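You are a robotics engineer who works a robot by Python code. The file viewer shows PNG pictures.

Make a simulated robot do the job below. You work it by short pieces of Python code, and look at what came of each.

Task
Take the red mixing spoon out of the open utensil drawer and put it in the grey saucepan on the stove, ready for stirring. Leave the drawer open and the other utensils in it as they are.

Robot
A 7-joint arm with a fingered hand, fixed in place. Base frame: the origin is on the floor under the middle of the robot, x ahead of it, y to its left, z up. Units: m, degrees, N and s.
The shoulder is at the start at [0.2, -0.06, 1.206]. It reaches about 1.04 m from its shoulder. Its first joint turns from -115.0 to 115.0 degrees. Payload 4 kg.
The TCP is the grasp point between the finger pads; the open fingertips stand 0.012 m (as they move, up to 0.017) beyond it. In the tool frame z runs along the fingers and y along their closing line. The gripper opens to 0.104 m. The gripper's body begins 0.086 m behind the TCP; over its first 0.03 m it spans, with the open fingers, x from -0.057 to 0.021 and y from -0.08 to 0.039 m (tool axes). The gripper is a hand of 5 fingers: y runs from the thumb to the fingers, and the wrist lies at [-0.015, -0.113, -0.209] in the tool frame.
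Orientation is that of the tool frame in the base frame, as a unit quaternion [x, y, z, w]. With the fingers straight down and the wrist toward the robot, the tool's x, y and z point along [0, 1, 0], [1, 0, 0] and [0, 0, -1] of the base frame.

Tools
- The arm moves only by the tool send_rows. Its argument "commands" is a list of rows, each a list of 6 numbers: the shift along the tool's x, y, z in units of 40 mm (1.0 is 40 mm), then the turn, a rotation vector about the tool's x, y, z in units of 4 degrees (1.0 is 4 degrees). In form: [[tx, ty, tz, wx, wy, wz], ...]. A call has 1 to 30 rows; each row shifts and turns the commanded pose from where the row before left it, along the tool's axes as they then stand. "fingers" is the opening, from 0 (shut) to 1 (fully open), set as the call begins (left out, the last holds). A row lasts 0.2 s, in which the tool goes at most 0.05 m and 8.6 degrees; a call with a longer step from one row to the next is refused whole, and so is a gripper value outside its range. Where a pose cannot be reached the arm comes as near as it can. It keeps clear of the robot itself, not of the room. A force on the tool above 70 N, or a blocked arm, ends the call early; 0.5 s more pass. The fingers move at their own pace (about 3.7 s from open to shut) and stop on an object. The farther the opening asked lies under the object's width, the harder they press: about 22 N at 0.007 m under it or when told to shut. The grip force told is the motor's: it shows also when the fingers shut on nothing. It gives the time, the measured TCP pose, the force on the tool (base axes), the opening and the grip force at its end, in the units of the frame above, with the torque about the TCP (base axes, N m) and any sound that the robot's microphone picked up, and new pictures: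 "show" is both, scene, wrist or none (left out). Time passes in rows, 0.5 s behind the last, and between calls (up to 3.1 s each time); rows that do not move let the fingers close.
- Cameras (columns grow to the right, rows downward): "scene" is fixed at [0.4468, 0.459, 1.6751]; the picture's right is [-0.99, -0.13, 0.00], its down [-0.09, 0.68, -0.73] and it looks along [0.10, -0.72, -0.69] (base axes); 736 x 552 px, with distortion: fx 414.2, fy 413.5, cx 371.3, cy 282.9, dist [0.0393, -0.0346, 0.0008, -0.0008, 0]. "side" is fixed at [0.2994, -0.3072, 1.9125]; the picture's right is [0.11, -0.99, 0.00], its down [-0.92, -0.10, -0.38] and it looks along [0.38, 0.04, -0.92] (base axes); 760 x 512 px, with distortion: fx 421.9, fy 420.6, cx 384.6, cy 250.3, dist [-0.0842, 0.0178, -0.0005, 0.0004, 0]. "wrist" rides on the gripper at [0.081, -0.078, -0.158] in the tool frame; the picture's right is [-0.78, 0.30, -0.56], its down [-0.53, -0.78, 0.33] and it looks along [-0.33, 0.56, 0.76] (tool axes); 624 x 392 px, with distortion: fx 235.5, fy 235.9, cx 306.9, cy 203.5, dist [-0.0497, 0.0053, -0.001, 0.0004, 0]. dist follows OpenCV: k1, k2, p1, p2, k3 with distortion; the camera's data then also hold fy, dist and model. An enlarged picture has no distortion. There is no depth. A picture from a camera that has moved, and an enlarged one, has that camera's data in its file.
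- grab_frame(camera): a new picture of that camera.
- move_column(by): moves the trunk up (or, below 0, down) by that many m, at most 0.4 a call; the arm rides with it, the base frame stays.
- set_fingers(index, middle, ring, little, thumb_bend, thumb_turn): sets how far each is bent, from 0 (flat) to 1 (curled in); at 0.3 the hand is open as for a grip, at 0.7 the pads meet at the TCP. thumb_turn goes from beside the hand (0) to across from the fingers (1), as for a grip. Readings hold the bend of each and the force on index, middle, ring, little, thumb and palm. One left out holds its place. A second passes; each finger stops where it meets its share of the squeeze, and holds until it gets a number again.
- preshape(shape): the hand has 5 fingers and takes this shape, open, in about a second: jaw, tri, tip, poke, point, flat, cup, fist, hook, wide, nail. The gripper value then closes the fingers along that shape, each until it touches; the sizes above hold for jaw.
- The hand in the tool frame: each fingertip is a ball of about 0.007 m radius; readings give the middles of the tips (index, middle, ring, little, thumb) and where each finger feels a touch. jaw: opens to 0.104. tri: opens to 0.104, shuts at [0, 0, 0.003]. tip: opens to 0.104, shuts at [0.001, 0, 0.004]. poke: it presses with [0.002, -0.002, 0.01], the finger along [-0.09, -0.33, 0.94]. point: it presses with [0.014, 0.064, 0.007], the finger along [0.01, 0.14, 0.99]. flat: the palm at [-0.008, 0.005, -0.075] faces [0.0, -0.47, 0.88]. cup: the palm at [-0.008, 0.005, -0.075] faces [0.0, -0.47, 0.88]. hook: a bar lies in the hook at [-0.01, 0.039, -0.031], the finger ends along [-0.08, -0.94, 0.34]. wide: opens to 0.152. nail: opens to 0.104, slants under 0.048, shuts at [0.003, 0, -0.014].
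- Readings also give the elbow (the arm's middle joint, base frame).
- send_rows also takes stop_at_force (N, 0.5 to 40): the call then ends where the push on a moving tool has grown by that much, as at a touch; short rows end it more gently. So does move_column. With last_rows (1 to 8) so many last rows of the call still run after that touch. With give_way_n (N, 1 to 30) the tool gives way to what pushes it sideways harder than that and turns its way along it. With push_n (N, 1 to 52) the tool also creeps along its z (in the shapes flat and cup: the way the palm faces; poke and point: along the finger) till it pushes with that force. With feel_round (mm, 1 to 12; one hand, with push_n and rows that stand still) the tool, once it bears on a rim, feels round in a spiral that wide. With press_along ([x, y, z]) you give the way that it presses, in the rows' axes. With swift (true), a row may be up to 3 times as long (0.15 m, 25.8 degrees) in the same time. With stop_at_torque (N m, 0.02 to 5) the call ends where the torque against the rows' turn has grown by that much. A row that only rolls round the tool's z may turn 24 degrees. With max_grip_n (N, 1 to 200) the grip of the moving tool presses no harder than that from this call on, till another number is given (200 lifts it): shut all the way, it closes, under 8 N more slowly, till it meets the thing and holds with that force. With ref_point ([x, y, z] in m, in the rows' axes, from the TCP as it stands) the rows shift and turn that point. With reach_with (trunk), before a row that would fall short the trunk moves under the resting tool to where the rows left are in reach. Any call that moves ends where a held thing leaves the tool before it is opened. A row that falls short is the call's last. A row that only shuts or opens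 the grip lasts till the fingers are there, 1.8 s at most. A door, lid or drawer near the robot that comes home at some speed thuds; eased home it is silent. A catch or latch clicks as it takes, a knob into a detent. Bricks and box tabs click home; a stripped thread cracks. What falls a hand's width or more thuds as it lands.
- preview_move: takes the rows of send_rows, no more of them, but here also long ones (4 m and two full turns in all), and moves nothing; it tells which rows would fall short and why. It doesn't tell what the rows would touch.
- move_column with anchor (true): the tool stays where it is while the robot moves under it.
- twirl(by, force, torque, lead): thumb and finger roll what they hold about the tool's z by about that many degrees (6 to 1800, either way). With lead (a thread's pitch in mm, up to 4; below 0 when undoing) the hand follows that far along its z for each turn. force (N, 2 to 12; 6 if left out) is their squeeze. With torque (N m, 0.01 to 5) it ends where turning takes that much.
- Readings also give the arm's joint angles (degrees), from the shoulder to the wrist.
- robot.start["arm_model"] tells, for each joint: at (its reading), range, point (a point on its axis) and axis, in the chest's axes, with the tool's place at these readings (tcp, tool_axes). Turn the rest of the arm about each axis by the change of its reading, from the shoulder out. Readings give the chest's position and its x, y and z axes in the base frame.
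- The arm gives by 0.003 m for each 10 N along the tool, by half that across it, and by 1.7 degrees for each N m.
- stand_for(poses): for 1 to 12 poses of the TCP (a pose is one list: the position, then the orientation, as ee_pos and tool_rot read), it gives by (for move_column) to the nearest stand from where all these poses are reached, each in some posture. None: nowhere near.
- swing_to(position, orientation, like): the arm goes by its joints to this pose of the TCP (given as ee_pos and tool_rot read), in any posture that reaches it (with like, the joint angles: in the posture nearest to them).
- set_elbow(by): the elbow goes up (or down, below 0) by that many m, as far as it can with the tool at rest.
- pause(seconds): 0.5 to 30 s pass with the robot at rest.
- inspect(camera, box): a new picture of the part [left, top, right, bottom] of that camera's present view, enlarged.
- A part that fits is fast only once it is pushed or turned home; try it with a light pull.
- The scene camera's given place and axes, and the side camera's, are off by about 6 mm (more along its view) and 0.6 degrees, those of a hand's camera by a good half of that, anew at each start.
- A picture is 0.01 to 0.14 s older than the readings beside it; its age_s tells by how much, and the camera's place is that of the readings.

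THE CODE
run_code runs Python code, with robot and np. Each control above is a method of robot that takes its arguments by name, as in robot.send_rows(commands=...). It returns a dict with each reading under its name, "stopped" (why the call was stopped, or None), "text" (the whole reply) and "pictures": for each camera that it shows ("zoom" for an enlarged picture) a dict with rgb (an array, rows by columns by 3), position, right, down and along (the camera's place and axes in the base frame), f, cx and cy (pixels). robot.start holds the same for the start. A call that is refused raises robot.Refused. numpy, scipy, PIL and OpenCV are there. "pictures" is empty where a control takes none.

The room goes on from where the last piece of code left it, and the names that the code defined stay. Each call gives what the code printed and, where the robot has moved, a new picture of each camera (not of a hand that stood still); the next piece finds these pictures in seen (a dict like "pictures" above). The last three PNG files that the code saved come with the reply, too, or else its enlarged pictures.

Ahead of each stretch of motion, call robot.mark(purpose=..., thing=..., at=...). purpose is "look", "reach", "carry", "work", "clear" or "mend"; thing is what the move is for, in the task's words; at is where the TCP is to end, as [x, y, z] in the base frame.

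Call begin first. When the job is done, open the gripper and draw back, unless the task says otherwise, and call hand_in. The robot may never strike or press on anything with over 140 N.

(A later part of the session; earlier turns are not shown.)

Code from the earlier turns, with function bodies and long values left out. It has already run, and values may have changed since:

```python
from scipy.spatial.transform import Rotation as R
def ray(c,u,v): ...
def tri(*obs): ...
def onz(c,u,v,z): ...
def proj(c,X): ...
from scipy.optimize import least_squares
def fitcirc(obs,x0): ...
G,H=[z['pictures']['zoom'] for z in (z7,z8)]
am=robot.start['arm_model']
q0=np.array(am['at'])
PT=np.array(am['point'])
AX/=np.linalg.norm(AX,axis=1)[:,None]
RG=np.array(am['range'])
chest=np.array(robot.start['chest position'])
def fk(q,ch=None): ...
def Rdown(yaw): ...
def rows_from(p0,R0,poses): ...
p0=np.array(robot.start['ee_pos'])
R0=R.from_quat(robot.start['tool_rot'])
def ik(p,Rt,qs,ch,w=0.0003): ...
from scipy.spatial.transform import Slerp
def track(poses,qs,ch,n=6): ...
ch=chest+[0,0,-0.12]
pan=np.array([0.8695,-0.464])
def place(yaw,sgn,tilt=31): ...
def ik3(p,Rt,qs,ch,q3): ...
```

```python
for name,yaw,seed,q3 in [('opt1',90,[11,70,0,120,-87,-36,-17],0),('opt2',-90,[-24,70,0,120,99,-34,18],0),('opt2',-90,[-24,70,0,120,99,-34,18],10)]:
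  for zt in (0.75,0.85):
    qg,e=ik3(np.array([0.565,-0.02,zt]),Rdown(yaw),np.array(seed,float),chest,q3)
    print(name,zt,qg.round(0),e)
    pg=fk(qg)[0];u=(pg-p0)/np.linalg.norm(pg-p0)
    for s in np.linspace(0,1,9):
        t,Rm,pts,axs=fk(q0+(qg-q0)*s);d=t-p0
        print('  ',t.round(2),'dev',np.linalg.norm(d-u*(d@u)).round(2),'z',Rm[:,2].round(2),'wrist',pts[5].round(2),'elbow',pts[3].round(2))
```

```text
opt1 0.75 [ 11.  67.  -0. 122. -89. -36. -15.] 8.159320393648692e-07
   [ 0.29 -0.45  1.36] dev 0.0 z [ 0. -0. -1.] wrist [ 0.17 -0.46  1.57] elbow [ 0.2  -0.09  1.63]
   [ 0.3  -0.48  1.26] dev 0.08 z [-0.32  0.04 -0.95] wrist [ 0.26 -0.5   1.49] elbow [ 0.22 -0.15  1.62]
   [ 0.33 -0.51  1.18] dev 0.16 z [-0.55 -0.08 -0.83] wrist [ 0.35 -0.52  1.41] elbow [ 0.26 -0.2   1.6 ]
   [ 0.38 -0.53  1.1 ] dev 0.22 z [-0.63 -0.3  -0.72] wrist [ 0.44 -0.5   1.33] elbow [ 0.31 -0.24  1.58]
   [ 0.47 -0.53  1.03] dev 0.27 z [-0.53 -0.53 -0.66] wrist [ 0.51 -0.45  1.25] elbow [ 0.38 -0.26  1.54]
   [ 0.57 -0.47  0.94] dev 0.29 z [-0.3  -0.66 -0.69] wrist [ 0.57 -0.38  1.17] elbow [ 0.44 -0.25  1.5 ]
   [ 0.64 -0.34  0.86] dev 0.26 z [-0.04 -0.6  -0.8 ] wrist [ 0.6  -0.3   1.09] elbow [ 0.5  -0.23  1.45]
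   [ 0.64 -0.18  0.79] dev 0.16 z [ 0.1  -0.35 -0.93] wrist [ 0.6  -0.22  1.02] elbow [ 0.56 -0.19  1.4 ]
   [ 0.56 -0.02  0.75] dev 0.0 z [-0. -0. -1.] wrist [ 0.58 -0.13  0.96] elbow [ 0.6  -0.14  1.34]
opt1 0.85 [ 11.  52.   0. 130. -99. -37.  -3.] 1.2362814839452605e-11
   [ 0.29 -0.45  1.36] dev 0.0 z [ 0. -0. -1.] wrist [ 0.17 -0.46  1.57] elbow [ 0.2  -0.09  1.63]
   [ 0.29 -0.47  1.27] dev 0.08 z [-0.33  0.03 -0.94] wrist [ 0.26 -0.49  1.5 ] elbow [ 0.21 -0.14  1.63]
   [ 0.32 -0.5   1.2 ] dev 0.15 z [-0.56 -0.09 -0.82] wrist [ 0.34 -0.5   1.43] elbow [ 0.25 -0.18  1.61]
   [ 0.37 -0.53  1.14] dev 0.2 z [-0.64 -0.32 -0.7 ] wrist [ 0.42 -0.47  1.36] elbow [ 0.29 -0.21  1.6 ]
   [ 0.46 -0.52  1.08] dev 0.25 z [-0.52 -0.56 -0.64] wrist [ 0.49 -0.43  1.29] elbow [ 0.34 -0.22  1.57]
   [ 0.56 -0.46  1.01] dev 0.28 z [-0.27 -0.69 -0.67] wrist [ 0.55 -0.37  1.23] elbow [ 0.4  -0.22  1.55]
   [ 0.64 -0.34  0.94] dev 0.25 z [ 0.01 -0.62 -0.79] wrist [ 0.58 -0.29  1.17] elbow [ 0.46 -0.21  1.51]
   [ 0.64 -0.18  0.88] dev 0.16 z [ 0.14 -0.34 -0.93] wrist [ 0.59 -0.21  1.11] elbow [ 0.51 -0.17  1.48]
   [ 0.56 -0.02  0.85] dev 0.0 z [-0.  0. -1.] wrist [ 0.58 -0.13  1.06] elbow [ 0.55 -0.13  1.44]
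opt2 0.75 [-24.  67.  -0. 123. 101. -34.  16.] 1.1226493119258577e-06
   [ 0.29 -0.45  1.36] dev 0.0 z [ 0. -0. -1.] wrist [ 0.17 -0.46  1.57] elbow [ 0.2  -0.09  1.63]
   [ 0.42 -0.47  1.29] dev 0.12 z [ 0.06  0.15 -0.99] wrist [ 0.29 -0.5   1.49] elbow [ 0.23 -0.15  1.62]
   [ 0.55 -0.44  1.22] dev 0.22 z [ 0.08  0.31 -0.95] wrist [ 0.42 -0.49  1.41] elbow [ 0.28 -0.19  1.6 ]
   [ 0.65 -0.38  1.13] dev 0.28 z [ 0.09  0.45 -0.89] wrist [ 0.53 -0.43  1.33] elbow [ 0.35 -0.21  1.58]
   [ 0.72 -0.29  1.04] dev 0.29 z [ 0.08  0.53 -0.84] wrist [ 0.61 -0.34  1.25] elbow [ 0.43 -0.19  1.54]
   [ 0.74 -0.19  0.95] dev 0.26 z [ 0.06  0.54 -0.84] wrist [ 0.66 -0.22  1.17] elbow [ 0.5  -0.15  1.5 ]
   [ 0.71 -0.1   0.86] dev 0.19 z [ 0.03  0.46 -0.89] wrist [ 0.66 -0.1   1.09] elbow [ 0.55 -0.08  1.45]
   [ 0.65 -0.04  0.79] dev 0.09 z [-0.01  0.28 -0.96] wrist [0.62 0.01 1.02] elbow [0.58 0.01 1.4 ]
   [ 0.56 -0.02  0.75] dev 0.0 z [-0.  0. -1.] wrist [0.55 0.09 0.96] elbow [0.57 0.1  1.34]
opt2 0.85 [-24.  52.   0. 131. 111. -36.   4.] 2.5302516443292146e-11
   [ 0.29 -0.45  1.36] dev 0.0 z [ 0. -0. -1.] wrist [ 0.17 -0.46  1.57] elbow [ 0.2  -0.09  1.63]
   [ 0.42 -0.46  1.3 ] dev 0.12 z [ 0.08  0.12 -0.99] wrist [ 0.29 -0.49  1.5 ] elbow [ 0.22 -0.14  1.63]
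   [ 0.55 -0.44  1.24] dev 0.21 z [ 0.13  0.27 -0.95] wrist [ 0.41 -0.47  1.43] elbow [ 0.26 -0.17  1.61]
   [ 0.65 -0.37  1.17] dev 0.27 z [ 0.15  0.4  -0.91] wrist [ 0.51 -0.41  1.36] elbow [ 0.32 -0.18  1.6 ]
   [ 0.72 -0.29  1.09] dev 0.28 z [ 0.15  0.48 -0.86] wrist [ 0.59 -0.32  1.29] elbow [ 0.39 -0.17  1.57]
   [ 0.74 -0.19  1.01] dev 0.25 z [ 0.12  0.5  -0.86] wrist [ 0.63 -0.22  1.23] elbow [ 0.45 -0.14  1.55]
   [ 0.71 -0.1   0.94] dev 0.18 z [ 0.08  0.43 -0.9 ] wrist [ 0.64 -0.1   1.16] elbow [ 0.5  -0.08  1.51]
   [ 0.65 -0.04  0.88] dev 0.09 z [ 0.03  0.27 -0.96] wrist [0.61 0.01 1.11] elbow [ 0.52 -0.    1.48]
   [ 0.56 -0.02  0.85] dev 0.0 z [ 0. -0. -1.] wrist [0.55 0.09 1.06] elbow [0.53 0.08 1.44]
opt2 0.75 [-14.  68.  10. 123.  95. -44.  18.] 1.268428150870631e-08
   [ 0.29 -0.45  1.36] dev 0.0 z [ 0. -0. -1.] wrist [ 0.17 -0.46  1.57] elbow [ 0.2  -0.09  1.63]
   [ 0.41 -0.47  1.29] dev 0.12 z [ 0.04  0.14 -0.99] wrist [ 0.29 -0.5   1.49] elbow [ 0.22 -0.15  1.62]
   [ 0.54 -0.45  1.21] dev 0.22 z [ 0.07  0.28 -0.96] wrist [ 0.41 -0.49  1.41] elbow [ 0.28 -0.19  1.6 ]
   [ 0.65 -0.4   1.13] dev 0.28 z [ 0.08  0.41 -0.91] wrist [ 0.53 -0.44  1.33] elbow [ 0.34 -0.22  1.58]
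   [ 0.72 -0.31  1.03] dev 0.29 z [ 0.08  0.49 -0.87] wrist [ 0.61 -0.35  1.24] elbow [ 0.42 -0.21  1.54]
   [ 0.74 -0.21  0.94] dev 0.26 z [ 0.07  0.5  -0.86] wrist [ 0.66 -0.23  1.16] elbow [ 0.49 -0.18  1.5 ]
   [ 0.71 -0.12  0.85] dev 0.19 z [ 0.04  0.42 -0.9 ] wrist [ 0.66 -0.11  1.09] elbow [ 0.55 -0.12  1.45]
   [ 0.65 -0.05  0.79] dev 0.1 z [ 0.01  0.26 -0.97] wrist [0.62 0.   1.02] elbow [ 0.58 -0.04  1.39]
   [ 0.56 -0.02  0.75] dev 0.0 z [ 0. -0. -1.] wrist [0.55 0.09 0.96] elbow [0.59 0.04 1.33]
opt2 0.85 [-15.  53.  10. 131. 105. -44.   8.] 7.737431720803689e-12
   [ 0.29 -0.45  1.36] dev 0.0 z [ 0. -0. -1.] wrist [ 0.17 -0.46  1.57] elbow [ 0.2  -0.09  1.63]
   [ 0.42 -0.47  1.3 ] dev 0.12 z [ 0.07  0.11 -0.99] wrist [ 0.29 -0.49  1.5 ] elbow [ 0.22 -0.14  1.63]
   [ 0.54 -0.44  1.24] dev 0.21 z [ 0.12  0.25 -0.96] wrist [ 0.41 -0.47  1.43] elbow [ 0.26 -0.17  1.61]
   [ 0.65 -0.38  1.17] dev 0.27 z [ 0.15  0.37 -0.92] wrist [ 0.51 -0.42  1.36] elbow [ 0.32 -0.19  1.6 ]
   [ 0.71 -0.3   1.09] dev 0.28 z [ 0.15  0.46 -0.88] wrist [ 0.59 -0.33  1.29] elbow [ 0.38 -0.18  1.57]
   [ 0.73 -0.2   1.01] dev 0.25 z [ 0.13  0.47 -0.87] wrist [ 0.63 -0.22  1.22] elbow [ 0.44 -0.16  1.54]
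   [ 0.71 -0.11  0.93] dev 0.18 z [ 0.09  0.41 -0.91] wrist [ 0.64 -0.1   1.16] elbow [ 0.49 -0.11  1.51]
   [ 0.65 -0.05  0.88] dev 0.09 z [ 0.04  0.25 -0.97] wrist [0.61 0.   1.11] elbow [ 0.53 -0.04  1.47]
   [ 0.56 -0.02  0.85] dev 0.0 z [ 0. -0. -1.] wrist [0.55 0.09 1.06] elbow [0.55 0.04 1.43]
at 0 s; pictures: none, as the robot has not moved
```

```python
def bez(P,s):
    P=[np.array(p,float) for p in P]
    while len(P)>1:P=[a+(b-a)*s for a,b in zip(P[:-1],P[1:])]
    return P[0]
def ease(n,k=3):
    v=np.array([min(1,(i+1)/(k+1),(n-i)/(k+1)) for i in range(n)]);return np.cumsum(v)/v.sum()
Pc=[p0,[0.50,-0.47,1.15],[0.57,-0.33,0.9],[0.57,-0.02,0.72]]
ss=ease(26)
poses1=[(bez(Pc,s),Rdown(-90*s)) for s in ss]
rows1=rows_from(p0,R0,poses1)
print(np.linalg.norm(np.array(rows1)[:,:3],axis=1).max()*0.04)
qh=track(poses1,q0,chest,n=2)
print(robot.preview_move(commands=rows1)['text'])
for extra in (-130,-175):
    print(extra,robot.preview_move(commands=rows_from(p0,R0,poses1+[(Pc[-1],Rdown(extra))]))['text'])
```

```text
0.04431692586314592
[ 0.294 -0.449  1.351] [  85.   -1.   -7.  108.   38.   77. -102.] 0.0 elbow [ 0.2  -0.09  1.63] wrist [ 0.18 -0.46  1.56] ax6 [ 0.78 -0.22  0.59]
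[ 0.307 -0.45   1.337] [  86.   -1.   -5.  110.   39.   74. -100.] 0.0 elbow [ 0.2  -0.09  1.63] wrist [ 0.19 -0.46  1.55] ax6 [ 0.78 -0.22  0.59]
[ 0.327 -0.45   1.317] [ 85.  -1.  -3. 114.  40.  68. -98.] 0.0 elbow [ 0.2  -0.09  1.63] wrist [ 0.21 -0.45  1.53] ax6 [ 0.77 -0.22  0.6 ]
[ 0.351 -0.449  1.289] [ 83.  -1.  -1. 118.  42.  60. -95.] 0.0 elbow [ 0.2  -0.09  1.63] wrist [ 0.24 -0.44  1.5 ] ax6 [ 0.77 -0.23  0.6 ]
[ 0.375 -0.447  1.26 ] [ 81.  -0.   1. 122.  45.  52. -93.] 0.0 elbow [ 0.21 -0.1   1.63] wrist [ 0.26 -0.43  1.47] ax6 [ 0.76 -0.25  0.6 ]
[ 0.396 -0.442  1.232] [ 79.   1.   2. 126.  48.  44. -92.] 0.0 elbow [ 0.21 -0.1   1.63] wrist [ 0.28 -0.42  1.44] ax6 [ 0.75 -0.28  0.6 ]
[ 0.416 -0.436  1.203] [ 77.   2.   4. 129.  53.  36. -92.] 0.0 elbow [ 0.21 -0.11  1.63] wrist [ 0.31 -0.41  1.41] ax6 [ 0.73 -0.33  0.6 ]
[ 0.435 -0.428  1.174] [ 74.   4.   5. 133.  60.  28. -94.] 0.0 elbow [ 0.22 -0.12  1.63] wrist [ 0.33 -0.39  1.38] ax6 [ 0.69 -0.41  0.6 ]
[ 0.452 -0.418  1.145] [  71.    6.    6.  136.   72.   21. -101.] 0.0 elbow [ 0.23 -0.14  1.62] wrist [ 0.35 -0.37  1.35] ax6 [ 0.59 -0.54  0.59]
[ 0.468 -0.406  1.116] [  67.    9.    7.  139.   94.   15. -117.] 0.0 elbow [ 0.24 -0.15  1.62] wrist [ 0.37 -0.36  1.32] ax6 [ 0.35 -0.77  0.54]
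[ 0.483 -0.392  1.087] [  54.   12.   -2.  142.  126.   15. -142.] 0.0 elbow [ 0.27 -0.16  1.61] wrist [ 0.38 -0.34  1.3 ] ax6 [-0.09 -0.93  0.37]
[ 0.496 -0.376  1.057] [  41.   16.  -11.  144.  150.   18. -159.] 0.0 elbow [ 0.31 -0.17  1.6 ] wrist [ 0.4  -0.31  1.27] ax6 [-0.39 -0.89  0.22]
[ 0.508 -0.359  1.028] [  30.   21.  -18.  146.  164.   23. -163.] 0.0 elbow [ 0.36 -0.16  1.59] wrist [ 0.42 -0.29  1.24] ax6 [-0.51 -0.84  0.18]
[ 0.519 -0.339  1.   ] [  11.   29.  -34.  147.  164.   29. -150.] 0.0 elbow [ 0.43 -0.13  1.56] wrist [ 0.43 -0.26  1.21] ax6 [-0.4  -0.87  0.3 ]
[ 0.529 -0.318  0.971] [  -3.   39.  -42.  147.  164.   33. -136.] 0.0015 elbow [ 0.49 -0.07  1.52] wrist [ 0.45 -0.24  1.18] ax6 [-0.24 -0.88  0.42]
[ 0.538 -0.294  0.943] [ -14.   49.  -48.  147.  164.   36. -121.] 0.0019 elbow [ 0.53 -0.01  1.47] wrist [ 0.46 -0.21  1.15] ax6 [-0.05 -0.86  0.52]
[ 0.545 -0.269  0.915] [ -23.   58.  -50.  146.  164.   36. -106.] 0.0 elbow [0.56 0.06 1.41] wrist [ 0.48 -0.18  1.12] ax6 [ 0.14 -0.8   0.58]
[ 0.552 -0.242  0.887] [-31.  65. -50. 145. 164.  33. -92.] 0.0 elbow [0.56 0.11 1.36] wrist [ 0.49 -0.15  1.1 ] ax6 [ 0.31 -0.73  0.6 ]
[ 0.557 -0.213  0.86 ] [-37.  70. -48. 143. 164.  28. -80.] 0.0 elbow [0.54 0.16 1.33] wrist [ 0.5  -0.11  1.07] ax6 [ 0.46 -0.66  0.59]
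[ 0.561 -0.182  0.833] [-42.  73. -45. 140. 164.  22. -69.] 0.0 elbow [0.53 0.2  1.3 ] wrist [ 0.51 -0.08  1.04] ax6 [ 0.56 -0.6   0.56]
[ 0.565 -0.15   0.807] [-46.  75. -42. 136. 164.  16. -60.] 0.0 elbow [0.51 0.22 1.29] wrist [ 0.52 -0.04  1.02] ax6 [ 0.65 -0.56  0.52]
[ 0.567 -0.115  0.781] [-48.  76. -37. 132. 164.   8. -52.] 0.0 elbow [0.5  0.23 1.28] wrist [ 0.53 -0.01  0.99] ax6 [ 0.71 -0.52  0.48]
[ 0.569 -0.078  0.756] [-49.  76. -33. 127. 164.   1. -45.] 0.0 elbow [0.49 0.24 1.27] wrist [0.54 0.03 0.97] ax6 [ 0.76 -0.49  0.43]
[ 0.57  -0.05   0.738] [-50.  77. -30. 123. 164.  -5. -40.] 0.0 elbow [0.49 0.25 1.27] wrist [0.55 0.06 0.95] ax6 [ 0.79 -0.48  0.39]
[ 0.57  -0.03   0.726] [-50.  77. -27. 121. 164.  -8. -37.] 0.0 elbow [0.49 0.25 1.27] wrist [0.55 0.08 0.94] ax6 [ 0.8  -0.47  0.36]
[ 0.57 -0.02  0.72] [-50.  77. -26. 119. 164. -10. -36.] 0.0 elbow [0.49 0.25 1.27] wrist [0.55 0.09 0.93] ax6 [ 0.81 -0.47  0.35]
would fall short: row 15, 16, 17, 18, 19, 20, 21, 22, 23, 24, 25, 26 (row 15: joint 4, 5 at its end (1 is at the shoulder); short by 0.037 m and 4.0 degrees; another posture of the arm reaches the last pose; with reach_with the robot looks for a place from which the rows are in reach)
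fingertips at the last pose, as now bent (base frame): [[0.577, -0.076, 0.719], [0.56, -0.077, 0.718], [0.543, -0.077, 0.722], [0.528, -0.075, 0.741], [0.571, 0.041, 0.721]]
-130 would fall short: row 15, 16, 17, 18 (row 15: joint 4, 5 at its end (1 is at the shoulder); short by 0.037 m and 4.0 degrees; another posture of the arm reaches the last pose; with reach_with the robot looks for a place from which the rows are in reach)
fingertips at the last pose, as now bent (base frame): [[0.538, -0.067, 0.719], [0.525, -0.056, 0.718], [0.512, -0.046, 0.722], [0.501, -0.034, 0.741], [0.609, 0.027, 0.721]]
-175 would fall short: row 15, 16, 17, 18 (row 15: joint 4, 5 at its end (1 is at the shoulder); short by 0.037 m and 4.0 degrees; another posture of the arm reaches the last pose; with reach_with the robot looks for a place from which the rows are in reach)
fingertips at the last pose, as now bent (base frame): [[0.514, -0.029, 0.719], [0.511, -0.013, 0.718], [0.51, 0.004, 0.722], [0.51, 0.019, 0.741], [0.63, -0.013, 0.721]]
at 0 s; pictures: scene, wrist, side
```

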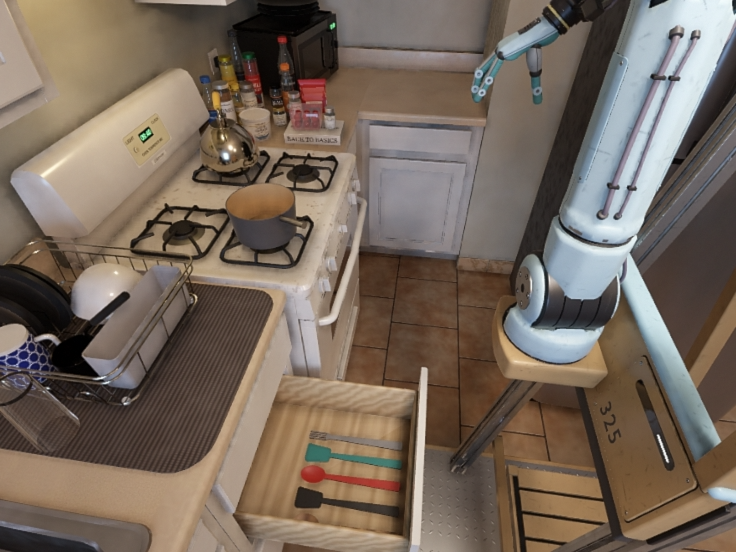

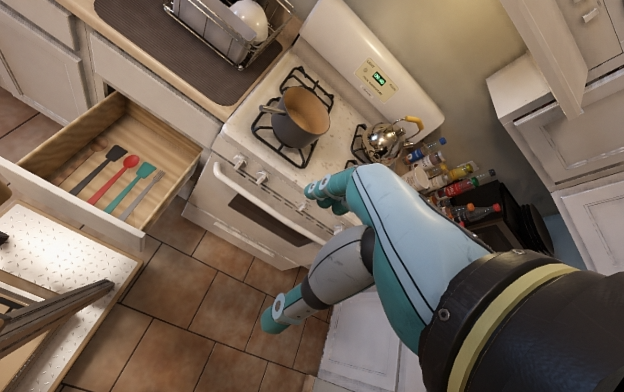

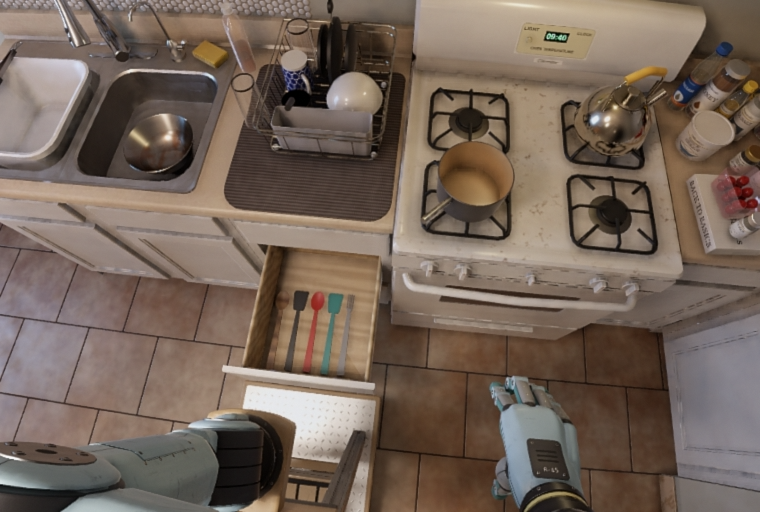

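```python
for pm,yaw,q3 in [([0.53,-0.33,0.95],-65,0),([0.53,-0.30,0.92],-65,10),([0.52,-0.35,0.98],-60,10)]:
    qg,e=ik3(np.array(pm),Rdown(yaw),np.array([35,30,0,140,100,-25,-60.]),chest,q3)
    print(pm,yaw,qg.round(0),e)
    pg=fk(qg)[0];u=(pg-p0)/np.linalg.norm(pg-p0)
    for s in np.linspace(0,1,7):
        t,Rm,pts,axs=fk(q0+(qg-q0)*s);d=t-p0
        print('  ',t.round(2),'dev',np.linalg.norm(d-u*(d@u)).round(2),'z',Rm[:,2].round(2),'wrist',pts[5].round(2),'elbow',pts[3].round(2))
    qq=track([([0.56,-0.15,0.83],Rdown((yaw-90)/2)),([0.57,-0.02,0.72],Rdown(-90))],qg,chest)
print('return')
qq=track([([0.57,-0.02,0.425],Rdown(-90)),([0.57,-0.02,0.75],Rdown(-90)),([0.54,-0.15,0.95],Rdown(-90)),([0.6,-0.3,1.17],Rdown(-80)),(place(-70,1)[0]+[0,0,0.14],place(-70,1)[1]),place(-70,1)],qq,ch)
```

```text
[0.53, -0.33, 0.95] -65 [ 33.  34.   0. 145.  33. -36.  -1.] 1.3520768822864226e-10
   [ 0.29 -0.45  1.36] dev 0.0 z [ 0. -0. -1.] wrist [ 0.17 -0.46  1.57] elbow [ 0.2  -0.09  1.63]
   [ 0.35 -0.47  1.27] dev 0.05 z [-0.08  0.11 -0.99] wrist [ 0.25 -0.48  1.49] elbow [ 0.21 -0.13  1.63]
   [ 0.41 -0.47  1.18] dev 0.07 z [-0.13  0.19 -0.97] wrist [ 0.33 -0.47  1.41] elbow [ 0.24 -0.17  1.62]
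   [ 0.46 -0.45  1.1 ] dev 0.08 z [-0.15  0.21 -0.96] wrist [ 0.39 -0.43  1.33] elbow [ 0.28 -0.2   1.6 ]
   [ 0.49 -0.42  1.03] dev 0.06 z [-0.14  0.18 -0.97] wrist [ 0.44 -0.38  1.26] elbow [ 0.33 -0.21  1.58]
   [ 0.51 -0.37  0.98] dev 0.04 z [-0.1   0.1  -0.99] wrist [ 0.47 -0.31  1.2 ] elbow [ 0.38 -0.22  1.56]
   [ 0.53 -0.33  0.95] dev 0.0 z [ 0. -0. -1.] wrist [ 0.47 -0.23  1.16] elbow [ 0.43 -0.21  1.53]
[ 0.56 -0.15  0.83] [  6.  56.  10. 138.  66. -49.  16.] 0.0 elbow [ 0.57 -0.09  1.41] wrist [ 0.52 -0.04  1.04] ax6 [ 0.89  0.42 -0.16]
[ 0.57 -0.02  0.72] [-10.  73.  13. 119.  91. -48.  19.] 0.0 elbow [0.61 0.02 1.3 ] wrist [0.55 0.09 0.93] ax6 [ 0.95  0.26 -0.19]
[0.53, -0.3, 0.92] -65 [ 37.  40.  10. 146.  38. -45.  -3.] 1.8642607468388716e-08
   [ 0.29 -0.45  1.36] dev 0.0 z [ 0. -0. -1.] wrist [ 0.17 -0.46  1.57] elbow [ 0.2  -0.09  1.63]
   [ 0.36 -0.48  1.26] dev 0.06 z [-0.07  0.11 -0.99] wrist [ 0.26 -0.49  1.48] elbow [ 0.21 -0.14  1.62]
   [ 0.42 -0.47  1.16] dev 0.09 z [-0.12  0.19 -0.97] wrist [ 0.34 -0.47  1.39] elbow [ 0.25 -0.18  1.61]
   [ 0.47 -0.44  1.08] dev 0.1 z [-0.14  0.21 -0.97] wrist [ 0.41 -0.43  1.3 ] elbow [ 0.29 -0.22  1.59]
   [ 0.5 -0.4  1. ] dev 0.08 z [-0.14  0.18 -0.97] wrist [ 0.45 -0.36  1.23] elbow [ 0.34 -0.24  1.57]
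   [ 0.52 -0.35  0.95] dev 0.04 z [-0.1   0.1  -0.99] wrist [ 0.47 -0.28  1.17] elbow [ 0.39 -0.25  1.54]
   [ 0.53 -0.3   0.92] dev 0.0 z [ 0. -0. -1.] wrist [ 0.47 -0.2   1.13] elbow [ 0.45 -0.24  1.5 ]
[ 0.56 -0.15  0.83] [ 11.  57.  14. 138.  66. -53.  14.] 0.0 elbow [ 0.57 -0.12  1.41] wrist [ 0.52 -0.04  1.04] ax6 [ 0.91  0.39 -0.14]
[ 0.57 -0.02  0.72] [ -7.  73.  16. 119.  90. -51.  19.] 0.0 elbow [0.61 0.   1.29] wrist [0.55 0.09 0.93] ax6 [ 0.95  0.26 -0.2 ]
[0.52, -0.35, 0.98] -60 [ 47.  29.  10. 145.  31. -34. -12.] 5.138150063203004e-07
   [ 0.29 -0.45  1.36] dev 0.0 z [ 0. -0. -1.] wrist [ 0.17 -0.46  1.57] elbow [ 0.2  -0.09  1.63]
   [ 0.34 -0.47  1.27] dev 0.04 z [-0.08  0.09 -0.99] wrist [ 0.24 -0.48  1.49] elbow [ 0.21 -0.13  1.63]
   [ 0.39 -0.47  1.19] dev 0.07 z [-0.13  0.15 -0.98] wrist [ 0.31 -0.47  1.42] elbow [ 0.23 -0.16  1.62]
   [ 0.44 -0.46  1.12] dev 0.07 z [-0.16  0.16 -0.97] wrist [ 0.37 -0.44  1.35] elbow [ 0.26 -0.19  1.61]
   [ 0.47 -0.43  1.06] dev 0.06 z [-0.15  0.14 -0.98] wrist [ 0.42 -0.39  1.28] elbow [ 0.29 -0.21  1.59]
   [ 0.5  -0.39  1.01] dev 0.03 z [-0.1   0.08 -0.99] wrist [ 0.44 -0.33  1.23] elbow [ 0.33 -0.23  1.58]
   [ 0.52 -0.35  0.98] dev 0.0 z [-0. -0. -1.] wrist [ 0.45 -0.26  1.19] elbow [ 0.37 -0.23  1.56]
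[ 0.56 -0.15  0.83] [ 13.  57.  15. 139.  64. -55.  13.] 0.0001 elbow [ 0.57 -0.13  1.4 ] wrist [ 0.52 -0.04  1.04] ax6 [ 0.9   0.42 -0.13]
[ 0.57 -0.02  0.72] [ -6.  74.  17. 119.  89. -52.  19.] 0.0 elbow [ 0.61 -0.    1.29] wrist [0.55 0.09 0.93] ax6 [ 0.95  0.26 -0.2 ]
return
[ 0.57  -0.02   0.425] [-13.  96.  10.  96.  89. -45.  19.] 0.0 elbow [0.61 0.04 1.01] wrist [0.55 0.09 0.63] ax6 [ 0.94  0.26 -0.2 ]
[ 0.57 -0.02  0.75] [-12.  50.  13. 131. 107. -46.   5.] 0.0 elbow [0.54 0.02 1.33] wrist [0.55 0.09 0.96] ax6 [ 1.    0.07 -0.05]
[ 0.54 -0.15  0.95] [  1.  14.   5. 143. 120. -45. -34.] 0.0 elbow [ 0.34 -0.06  1.49] wrist [ 0.52 -0.04  1.16] ax6 [ 0.83 -0.44  0.33]
[ 0.6  -0.3   1.17] [ 15.  -1.  -5. 117. 138. -52. -96.] 0.0 elbow [ 0.23 -0.07  1.51] wrist [ 0.57 -0.19  1.38] ax6 [ 0.03 -0.8   0.6 ]
[ 0.814 -0.484  1.194] [  22.   49.   -2.   39.  136.  -84. -143.] 0.0 elbow [ 0.52 -0.19  1.33] wrist [ 0.86 -0.35  1.38] ax6 [-0.3  -0.62  0.72]
[ 0.814 -0.484  1.054] [  22.   51.   -2.   58.  132.  -70. -128.] 0.0 elbow [ 0.53 -0.19  1.32] wrist [ 0.86 -0.35  1.24] ax6 [-0.04 -0.69  0.72]
at 0 s; pictures: none, as the robot has not moved
```

```python
robot.mark(purpose='reach',thing='red mixing spoon',at=[0.57,-0.02,0.425])
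r=robot.preshape(shape='nail');print(r['text'])
pm=np.array([0.545,-0.34,0.94]);Rm_=Rdown(-65)
qg,e=ik3(pm,Rm_,np.array([33,35,0,141,35,-33,0.]),chest,3);print(qg,e)
r=robot.swing_to(position=pm.tolist(),orientation=Rm_.as_quat().tolist(),like=qg.tolist());print(r['text'])
def cur(r):return np.array(r['ee_pos']),R.from_quat(r['tool_rot'])
p,Rc=cur(r)
Pc=[p,[0.56,-0.2,0.87],[0.57,-0.02,0.82],[0.57,-0.02,0.70]]
poses=[(bez(Pc,s),Rdown(-65-25*min(1,s/0.85))) for s in ease(14,2)]
rows=rows_from(p,Rc,poses);print(np.linalg.norm(np.array(rows)[:,:3],axis=1).max()*0.04)
pv=robot.preview_move(commands=rows);print(pv['text'])
if not r['stopped'] and 'would fall short: row' not in pv['text']:
    r=robot.send_rows(commands=rows,fingers=0.31);print(r['text'])
```

```text
t: 0.9
ee_pos: [0.2881, -0.4475, 1.3592]
tool_rot: [0.708, 0.707, 0.0, -0.001]
contact_force: [0.4, 0.5, -0.4]
wrist_torque: [-0.02, -0.02, 0.01]
finger_gap: 0.103
grasp_force: 0.0
shape: nail
bend: [0.31, 0.9, 0.92, 0.92, 0.3, 0.97]
finger forces: [0.0, 0.0, 0.0, 0.0, 0.0, 0.0]
fingertips: [[0.0013, 0.0587, 0.0026], [-0.0089, -0.0046, -0.042], [-0.0251, -0.0087, -0.0499], [-0.0368, -0.0081, -0.0573], [-0.0004, -0.06, 0.0023]]
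joint angles: [83.8, -1.3, -9.7, 106.8, 37.4, 79.7, -102.1]
elbow: [0.1977, -0.0885, 1.6322]
trunk travel left (down, up): [-0.741, 0.169]
chest position: [0.2004, -0.0012, 1.2062]
chest axes: [[1.0, 0.0, -0.0004], [0.0, 1.0, 0.0007], [0.0004, -0.0007, 1.0]]
[ 35.546   36.6063   3.     141.5043  35.2791 -36.3403  -4.2831] 4.30755895865527e-07
t: 4.8
ee_pos: [0.5449, -0.3403, 0.9398]
tool_rot: [0.976, 0.217, -0.002, -0.001]
contact_force: [-0.5, 0.2, 0.9]
wrist_torque: [0.04, -0.04, -0.02]
finger_gap: 0.104
grasp_force: 0.1
shape: nail
bend: [0.3, 0.93, 0.95, 0.96, 0.3, 0.97]
finger forces: [0.0, 0.0, 0.1, 0.0, 0.1, 0.0]
fingertips: [[0.0013, 0.0579, 0.0031], [-0.0084, -0.0038, -0.0465], [-0.0248, -0.0073, -0.0547], [-0.0371, -0.008, -0.0623], [-0.0007, -0.0601, 0.0021]]
joint angles: [34.3, 36.2, 1.5, 141.5, 34.8, -35.5, -3.6]
elbow: [0.4337, -0.2181, 1.5245]
trunk travel left (down, up): [-0.741, 0.169]
chest position: [0.2008, -0.0012, 1.2062]
chest axes: [[1.0, 0.0001, -0.0008], [-0.0001, 1.0, 0.0007], [0.0008, -0.0007, 1.0]]
0.04040005640332866
every row is in reach
fingertips at the last pose, as now bent (base frame): [[0.572, -0.078, 0.698], [0.562, -0.016, 0.747], [0.546, -0.013, 0.755], [0.534, -0.012, 0.762], [0.572, 0.04, 0.698]]
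t: 8.0
ee_pos: [0.5725, -0.0201, 0.6995]
tool_rot: [1.0, -0.002, -0.001, 0.0]
contact_force: [0.3, -0.1, 0.0]
wrist_torque: [0.0, 0.02, 0.02]
finger_gap: 0.0324
grasp_force: 0.1
shape: nail
bend: [0.69, 0.93, 0.95, 0.96, 0.5, 1.0]
finger forces: [0.0, 0.1, 0.0, 0.0, 0.0, 0.0]
fingertips: [[0.0024, 0.024, -0.0134], [-0.0084, -0.0038, -0.0465], [-0.0248, -0.0073, -0.0547], [-0.0371, -0.008, -0.0623], [0.0023, -0.0242, -0.0153]]
joint angles: [-3.6, 77.1, 19.5, 116.9, 87.0, -55.5, 19.3]
elbow: [0.6196, -0.02, 1.2614]
joints allow a turn about the tool's z of: [240.0, -360.0]
trunk travel left (down, up): [-0.741, 0.169]
chest position: [0.2007, -0.0, 1.2058]
chest axes: [[1.0, 0.0, -0.001], [0.0, 1.0, 0.0], [0.001, 0.0, 1.0]]
at 8 s; pictures: scene, wrist, side
```

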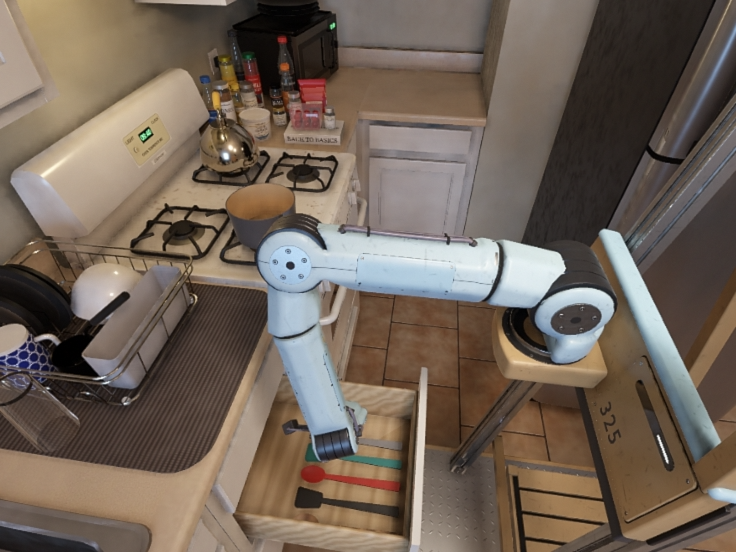

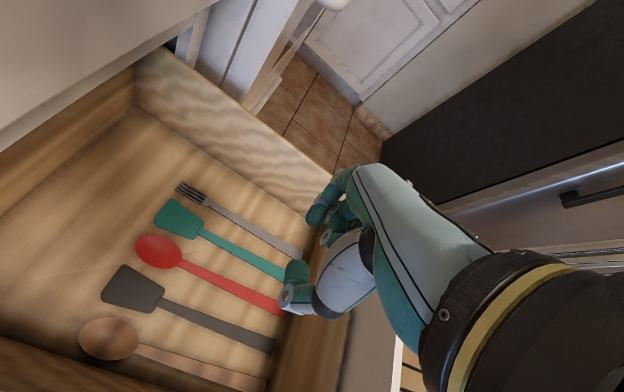

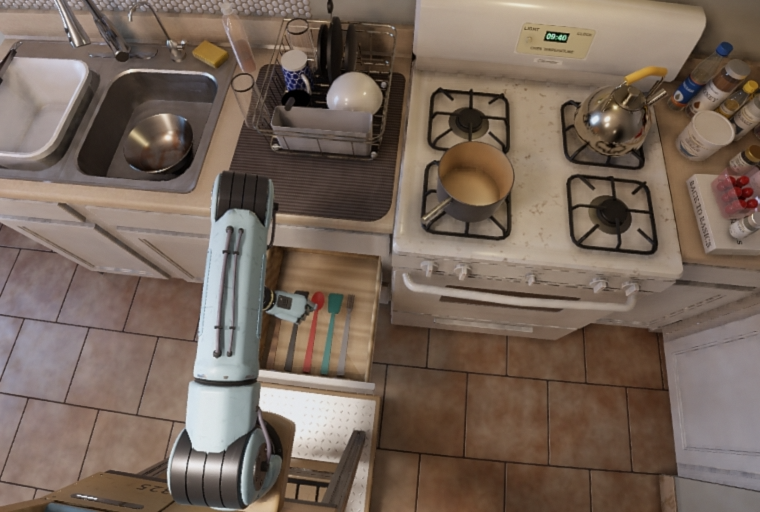

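```python
W1=seen['wrist'];r_h1=r
I=robot.inspect(camera='wrist',box=[70,165,310,375])['pictures']['zoom']
J=robot.inspect(camera='scene',box=[260,375,400,480])['pictures']['zoom']
K_=robot.inspect(camera='side',box=[235,265,355,345])['pictures']['zoom']
t,Rm,pts,axs=fk(np.array(r['joint angles']));print(t,pts,axs[5]);print(proj(J,pts[5]),J['f'],(pts[5]-J['position'])@J['along'])
p,Rc=cur(r);tips=p+Rc.apply(np.array(r['fingertips']));print(proj(K_,tips))
print(proj(I,np.array([[0.6464,-0.0198,0.4271],[0.43,-0.021,0.4233]])))
```

```text
[ 0.5707 -0.0204  0.7008] [[ 0.1999 -0.0606  1.1067]
 [ 0.1998 -0.0605  1.2067]
 [ 0.3236 -0.0527  1.2352]
 [ 0.6198 -0.0206  1.2648]
 [ 0.6254  0.0216  1.1452]
 [ 0.556   0.0933  0.9099]
 [ 0.5559  0.0511  0.854 ]] [ 0.9449  0.26   -0.1991]
[[419.6744 334.6606]] 2186.7 0.7988028900769396
[[447.2121 293.2716]
 [369.7927 291.6223]
 [351.317  321.7622]
 [340.7392 344.5546]
 [344.7637 281.223 ]]
[[300.1059 162.5898]
 [489.3236 250.8241]]
at 8 s; pictures: 029_zoom.png, 030_zoom.png, 031_zoom.png
```

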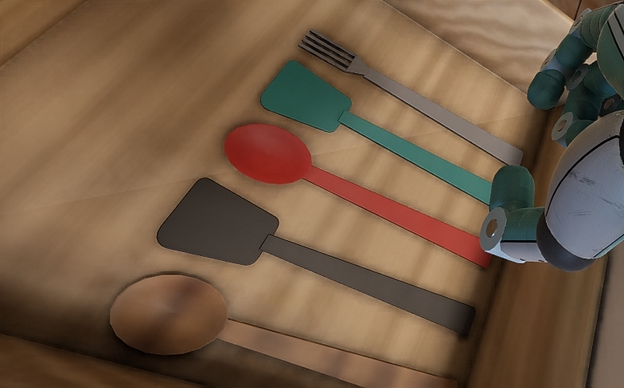

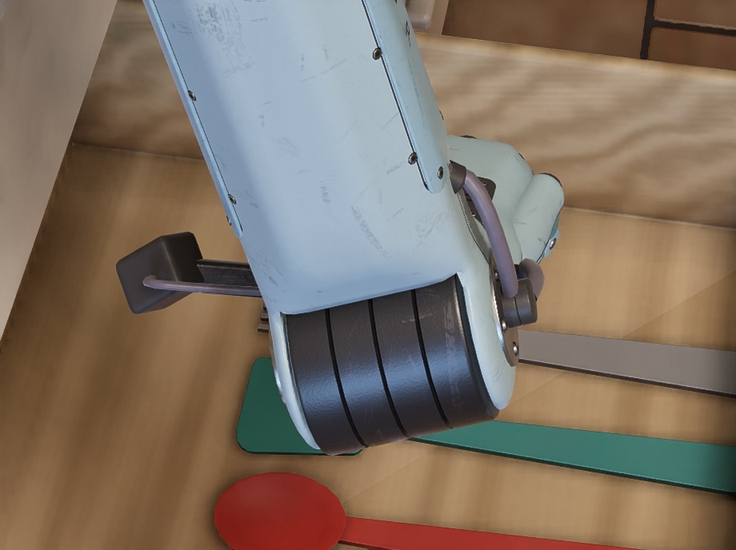

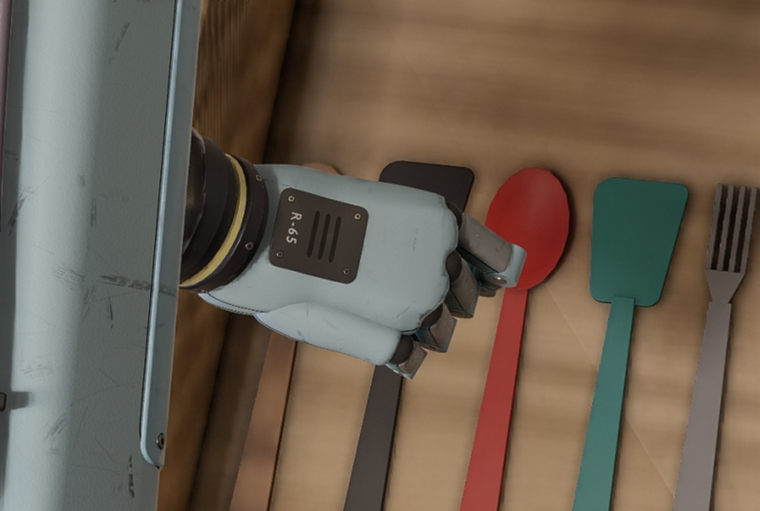

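```python
r=robot.move_column(by=-0.19);print(r['text']);r_h2=r
L=robot.inspect(camera='wrist',box=[60,110,350,370])['pictures']['zoom']
print({a:b for a,b in L.items() if a!='rgb'})
```

```text
t: 11.0
ee_pos: [0.5718, -0.0195, 0.5113]
tool_rot: [1.0, -0.002, 0.0, 0.0]
contact_force: [0.7, -0.1, -0.6]
wrist_torque: [-0.01, 0.03, 0.02]
finger_gap: 0.0324
grasp_force: 0.1
shape: nail
bend: [0.69, 0.93, 0.95, 0.96, 0.5, 1.0]
finger forces: [0.0, 0.0, 0.0, 0.0, 0.1, 0.1]
fingertips: [[0.0024, 0.024, -0.0134], [-0.0084, -0.0038, -0.0465], [-0.0248, -0.0073, -0.0547], [-0.0371, -0.008, -0.0623], [0.0023, -0.0242, -0.0153]]
joint angles: [-11.2, 75.8, 13.6, 121.5, 86.8, -48.6, 26.8]
elbow: [0.6446, 0.031, 1.0835]
trunk travel left (down, up): [-0.551, 0.359]
chest position: [0.2358, 0.0001, 1.0165]
chest axes: [[1.0, 0.0, -0.0011], [0.0, 1.0, 0.0], [0.0011, 0.0, 1.0]]
{'position': array([0.653 , 0.0596, 0.6687]), 'right': array([-0.7774, -0.2929,  0.5566]), 'down': array([-0.5318,  0.7786, -0.3331]), 'along': array([-0.3358, -0.555 , -0.7611]), 'f': 327.2, 'cx': 467.2, 'cy': 137.4, 'age_s': 0.087}
at 11 s; pictures: scene, wrist, side, 033_zoom.png
```

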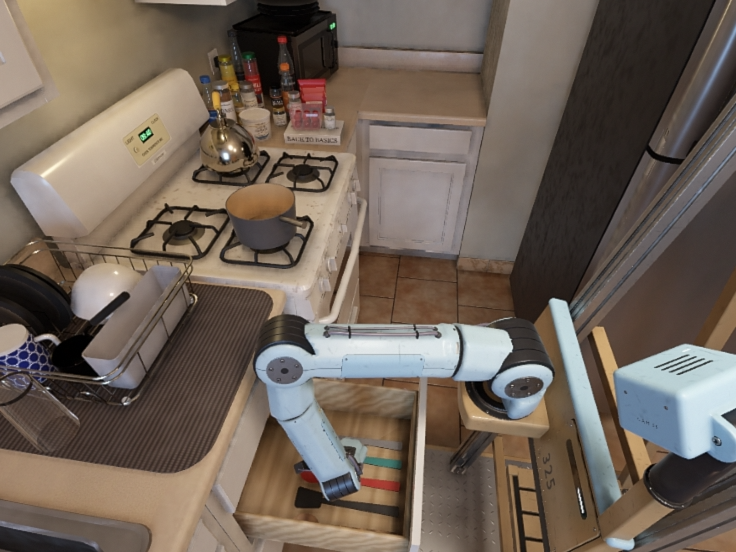

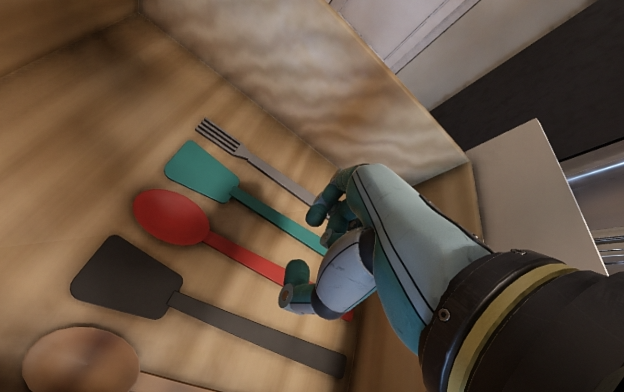

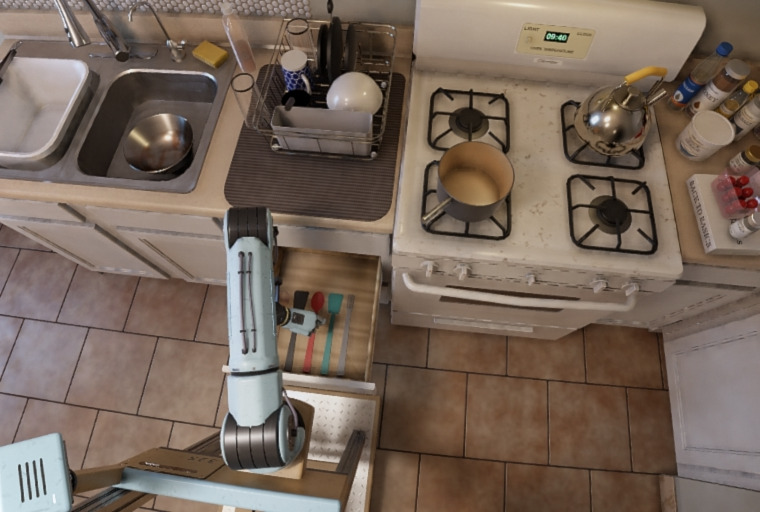

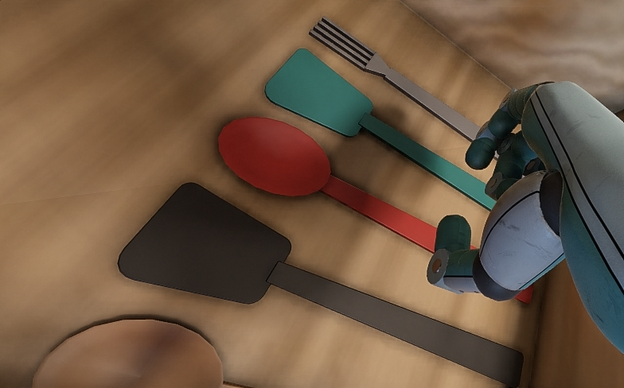

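```python
print('black neck c1',tri((I,268,234),(L,277,261)),'c2',tri((I,261,249),(L,267,283)))
print('teal neck',tri((I,345,110),(L,367,113)),tri((I,339,122),(L,360,124)))
print('red neck',tri((I,311,165),(L,331,174)),tri((I,304,178),(L,322,190)))
print('fork tip',tri((I,309,30),(L,323,17)),tri((I,298,46),(L,309,33)))
print('black end',tri((I,475,307),(L,523,353)))
# counter edge: intersect planes from two cameras
def plane(c,a,b):
    p,d1=ray(c,*a);_,d2=ray(c,*b);n=np.cross(d1,d2);n/=np.linalg.norm(n);return n,n@p
n1,d1=plane(G,(237,10),(30,520));n2,d2=plane(H,(180,68),(570,106))
print('counter edge',np.linalg.solve(np.array([n1,n2,[0,1,0]]),[d1,d2,0.03]))
ch2=np.array(r['chest position']);q=np.array(r['joint angles'])
qq=track([([0.572,-0.02,0.41],Rdown(-90))],q,ch2);print(fk(qq,ch2)[2])
M=robot.inspect(camera='wrist',box=[190,190,350,320])['pictures']['zoom']
p,Rc=cur(r);tips=p+Rc.apply(np.array(r['fingertips']));print(proj(M,tips))
N=robot.inspect(camera='wrist',box=[125,175,255,275])['pictures']['zoom']
```

```text
black neck c1 (array([0.6359, 0.0414, 0.4253]), [0.0, 0.0]) c2 (array([0.6336, 0.0534, 0.4168]), [0.0003, 0.0003])
teal neck (array([ 0.6376, -0.0852,  0.418 ]), [0.0007, 0.0007]) (array([ 0.6372, -0.0701,  0.423 ]), [0.0001, 0.0001])
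red neck (array([ 0.6367, -0.0219,  0.4264]), [0.0006, 0.0006]) (array([ 0.6357, -0.01  ,  0.4227]), [0.0004, 0.0004])
fork tip (array([ 0.7112, -0.1419,  0.4184]), [0.0009, 0.0009]) (array([ 0.7106, -0.1215,  0.4158]), [0.0002, 0.0002])
black end (array([0.4232, 0.0337, 0.4201]), [0.0001, 0.0001])
counter edge [0.8118 0.03   0.7951]
[ 0.572 -0.02   0.41 ] [-16.  89.   8. 108.  86. -43.  28.] 0.0 elbow [0.64 0.06 0.99] wrist [0.56 0.09 0.62] ax6 [ 0.88  0.38 -0.28]
[[ 0.2353 -0.0592  0.917 ]
 [ 0.2352 -0.0591  1.017 ]
 [ 0.3574 -0.0237  1.0198]
 [ 0.6416  0.0646  0.9866]
 [ 0.6392  0.0822  0.861 ]
 [ 0.5569  0.0935  0.6192]
 [ 0.557   0.0513  0.5633]]
[[463.7797  73.8863]
 [555.103  153.8849]
 [630.2217 195.1195]
 [694.6348 218.0817]
 [416.0205 233.1698]]
at 11 s; pictures: 035_zoom.png, 036_zoom.png
```

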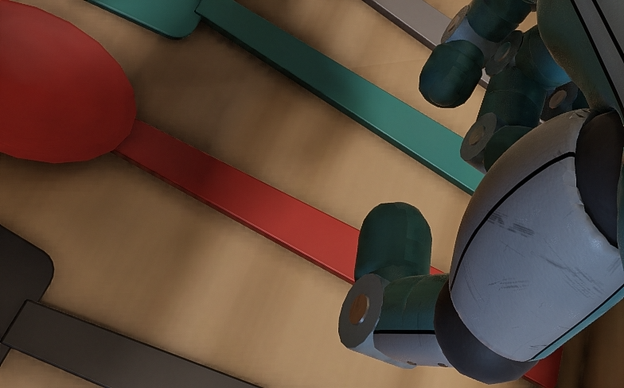

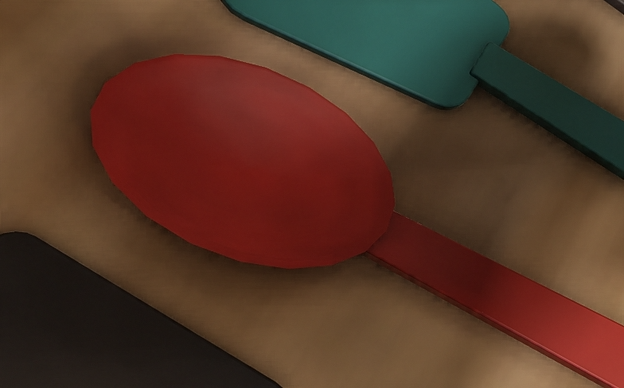

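```python
def line(r,pn,Rn,n,k=2):
    p,Rc=cur(r);sl=Slerp([0,1],R.concatenate([Rc,Rn]))
    return rows_from(p,Rc,[(p+(np.array(pn)-p)*s,sl(min(s,1))) for s in ease(n,k)])
robot.mark(purpose='reach',thing='red mixing spoon',at=[0.553,-0.019,0.412])
rows=line(r,[0.553,-0.019,0.428],Rdown(-90),6)
pv=robot.preview_move(commands=rows);print(pv['text'])
if 'every row' in pv['text']:
    r=robot.send_rows(commands=rows);print(r['text'])
    O=robot.inspect(camera='wrist',box=[200,170,360,300])['pictures']['zoom']
    O2=robot.inspect(camera='wrist',box=[60,90,360,330])['pictures']['zoom']
    O3=robot.inspect(camera='side',box=[270,283,370,380])['pictures']['zoom']
    p,Rc=cur(r);tips=p+Rc.apply(np.array(r['fingertips']));print(tips,proj(O,tips))
```

```text
every row is in reach
fingertips at the last pose, as now bent (base frame): [[0.555, -0.044, 0.441], [0.544, -0.016, 0.474], [0.528, -0.013, 0.482], [0.516, -0.012, 0.489], [0.555, 0.004, 0.442]]
t: 12.7
ee_pos: [0.5518, -0.0184, 0.4267]
tool_rot: [1.0, 0.002, 0.002, 0.0]
contact_force: [0.8, 0.1, -0.4]
wrist_torque: [0.03, 0.02, -0.02]
finger_gap: 0.0324
grasp_force: 0.0
shape: nail
bend: [0.69, 0.93, 0.95, 0.96, 0.5, 1.0]
finger forces: [0.0, 0.0, 0.0, 0.0, 0.0, 0.0]
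fingertips: [[0.0024, 0.024, -0.0134], [-0.0084, -0.0038, -0.0465], [-0.0248, -0.0073, -0.0547], [-0.0371, -0.008, -0.0623], [0.0023, -0.0242, -0.0153]]
joint angles: [-13.5, 87.7, 11.7, 113.4, 81.5, -48.0, 32.5]
elbow: [0.6455, 0.047, 0.9903]
joints allow a turn about the tool's z of: [240.0, -150.0]
trunk travel left (down, up): [-0.551, 0.359]
chest position: [0.2358, 0.0002, 1.0164]
chest axes: [[1.0, 0.0, -0.0011], [0.0, 1.0, -0.0001], [0.0011, 0.0001, 1.0]]
[[ 0.5542 -0.0424  0.4401]
 [ 0.5432 -0.0146  0.4732]
 [ 0.5268 -0.0112  0.4813]
 [ 0.5144 -0.0105  0.4889]
 [ 0.5539  0.0058  0.442 ]] [[435.4787 139.4272]
 [527.4863 221.0978]
 [603.1061 262.6954]
 [667.9604 285.8919]
 [387.5451 300.5289]]
at 13 s; pictures: scene, wrist, side, 039_zoom.png, 040_zoom.png, 041_zoom.png
```

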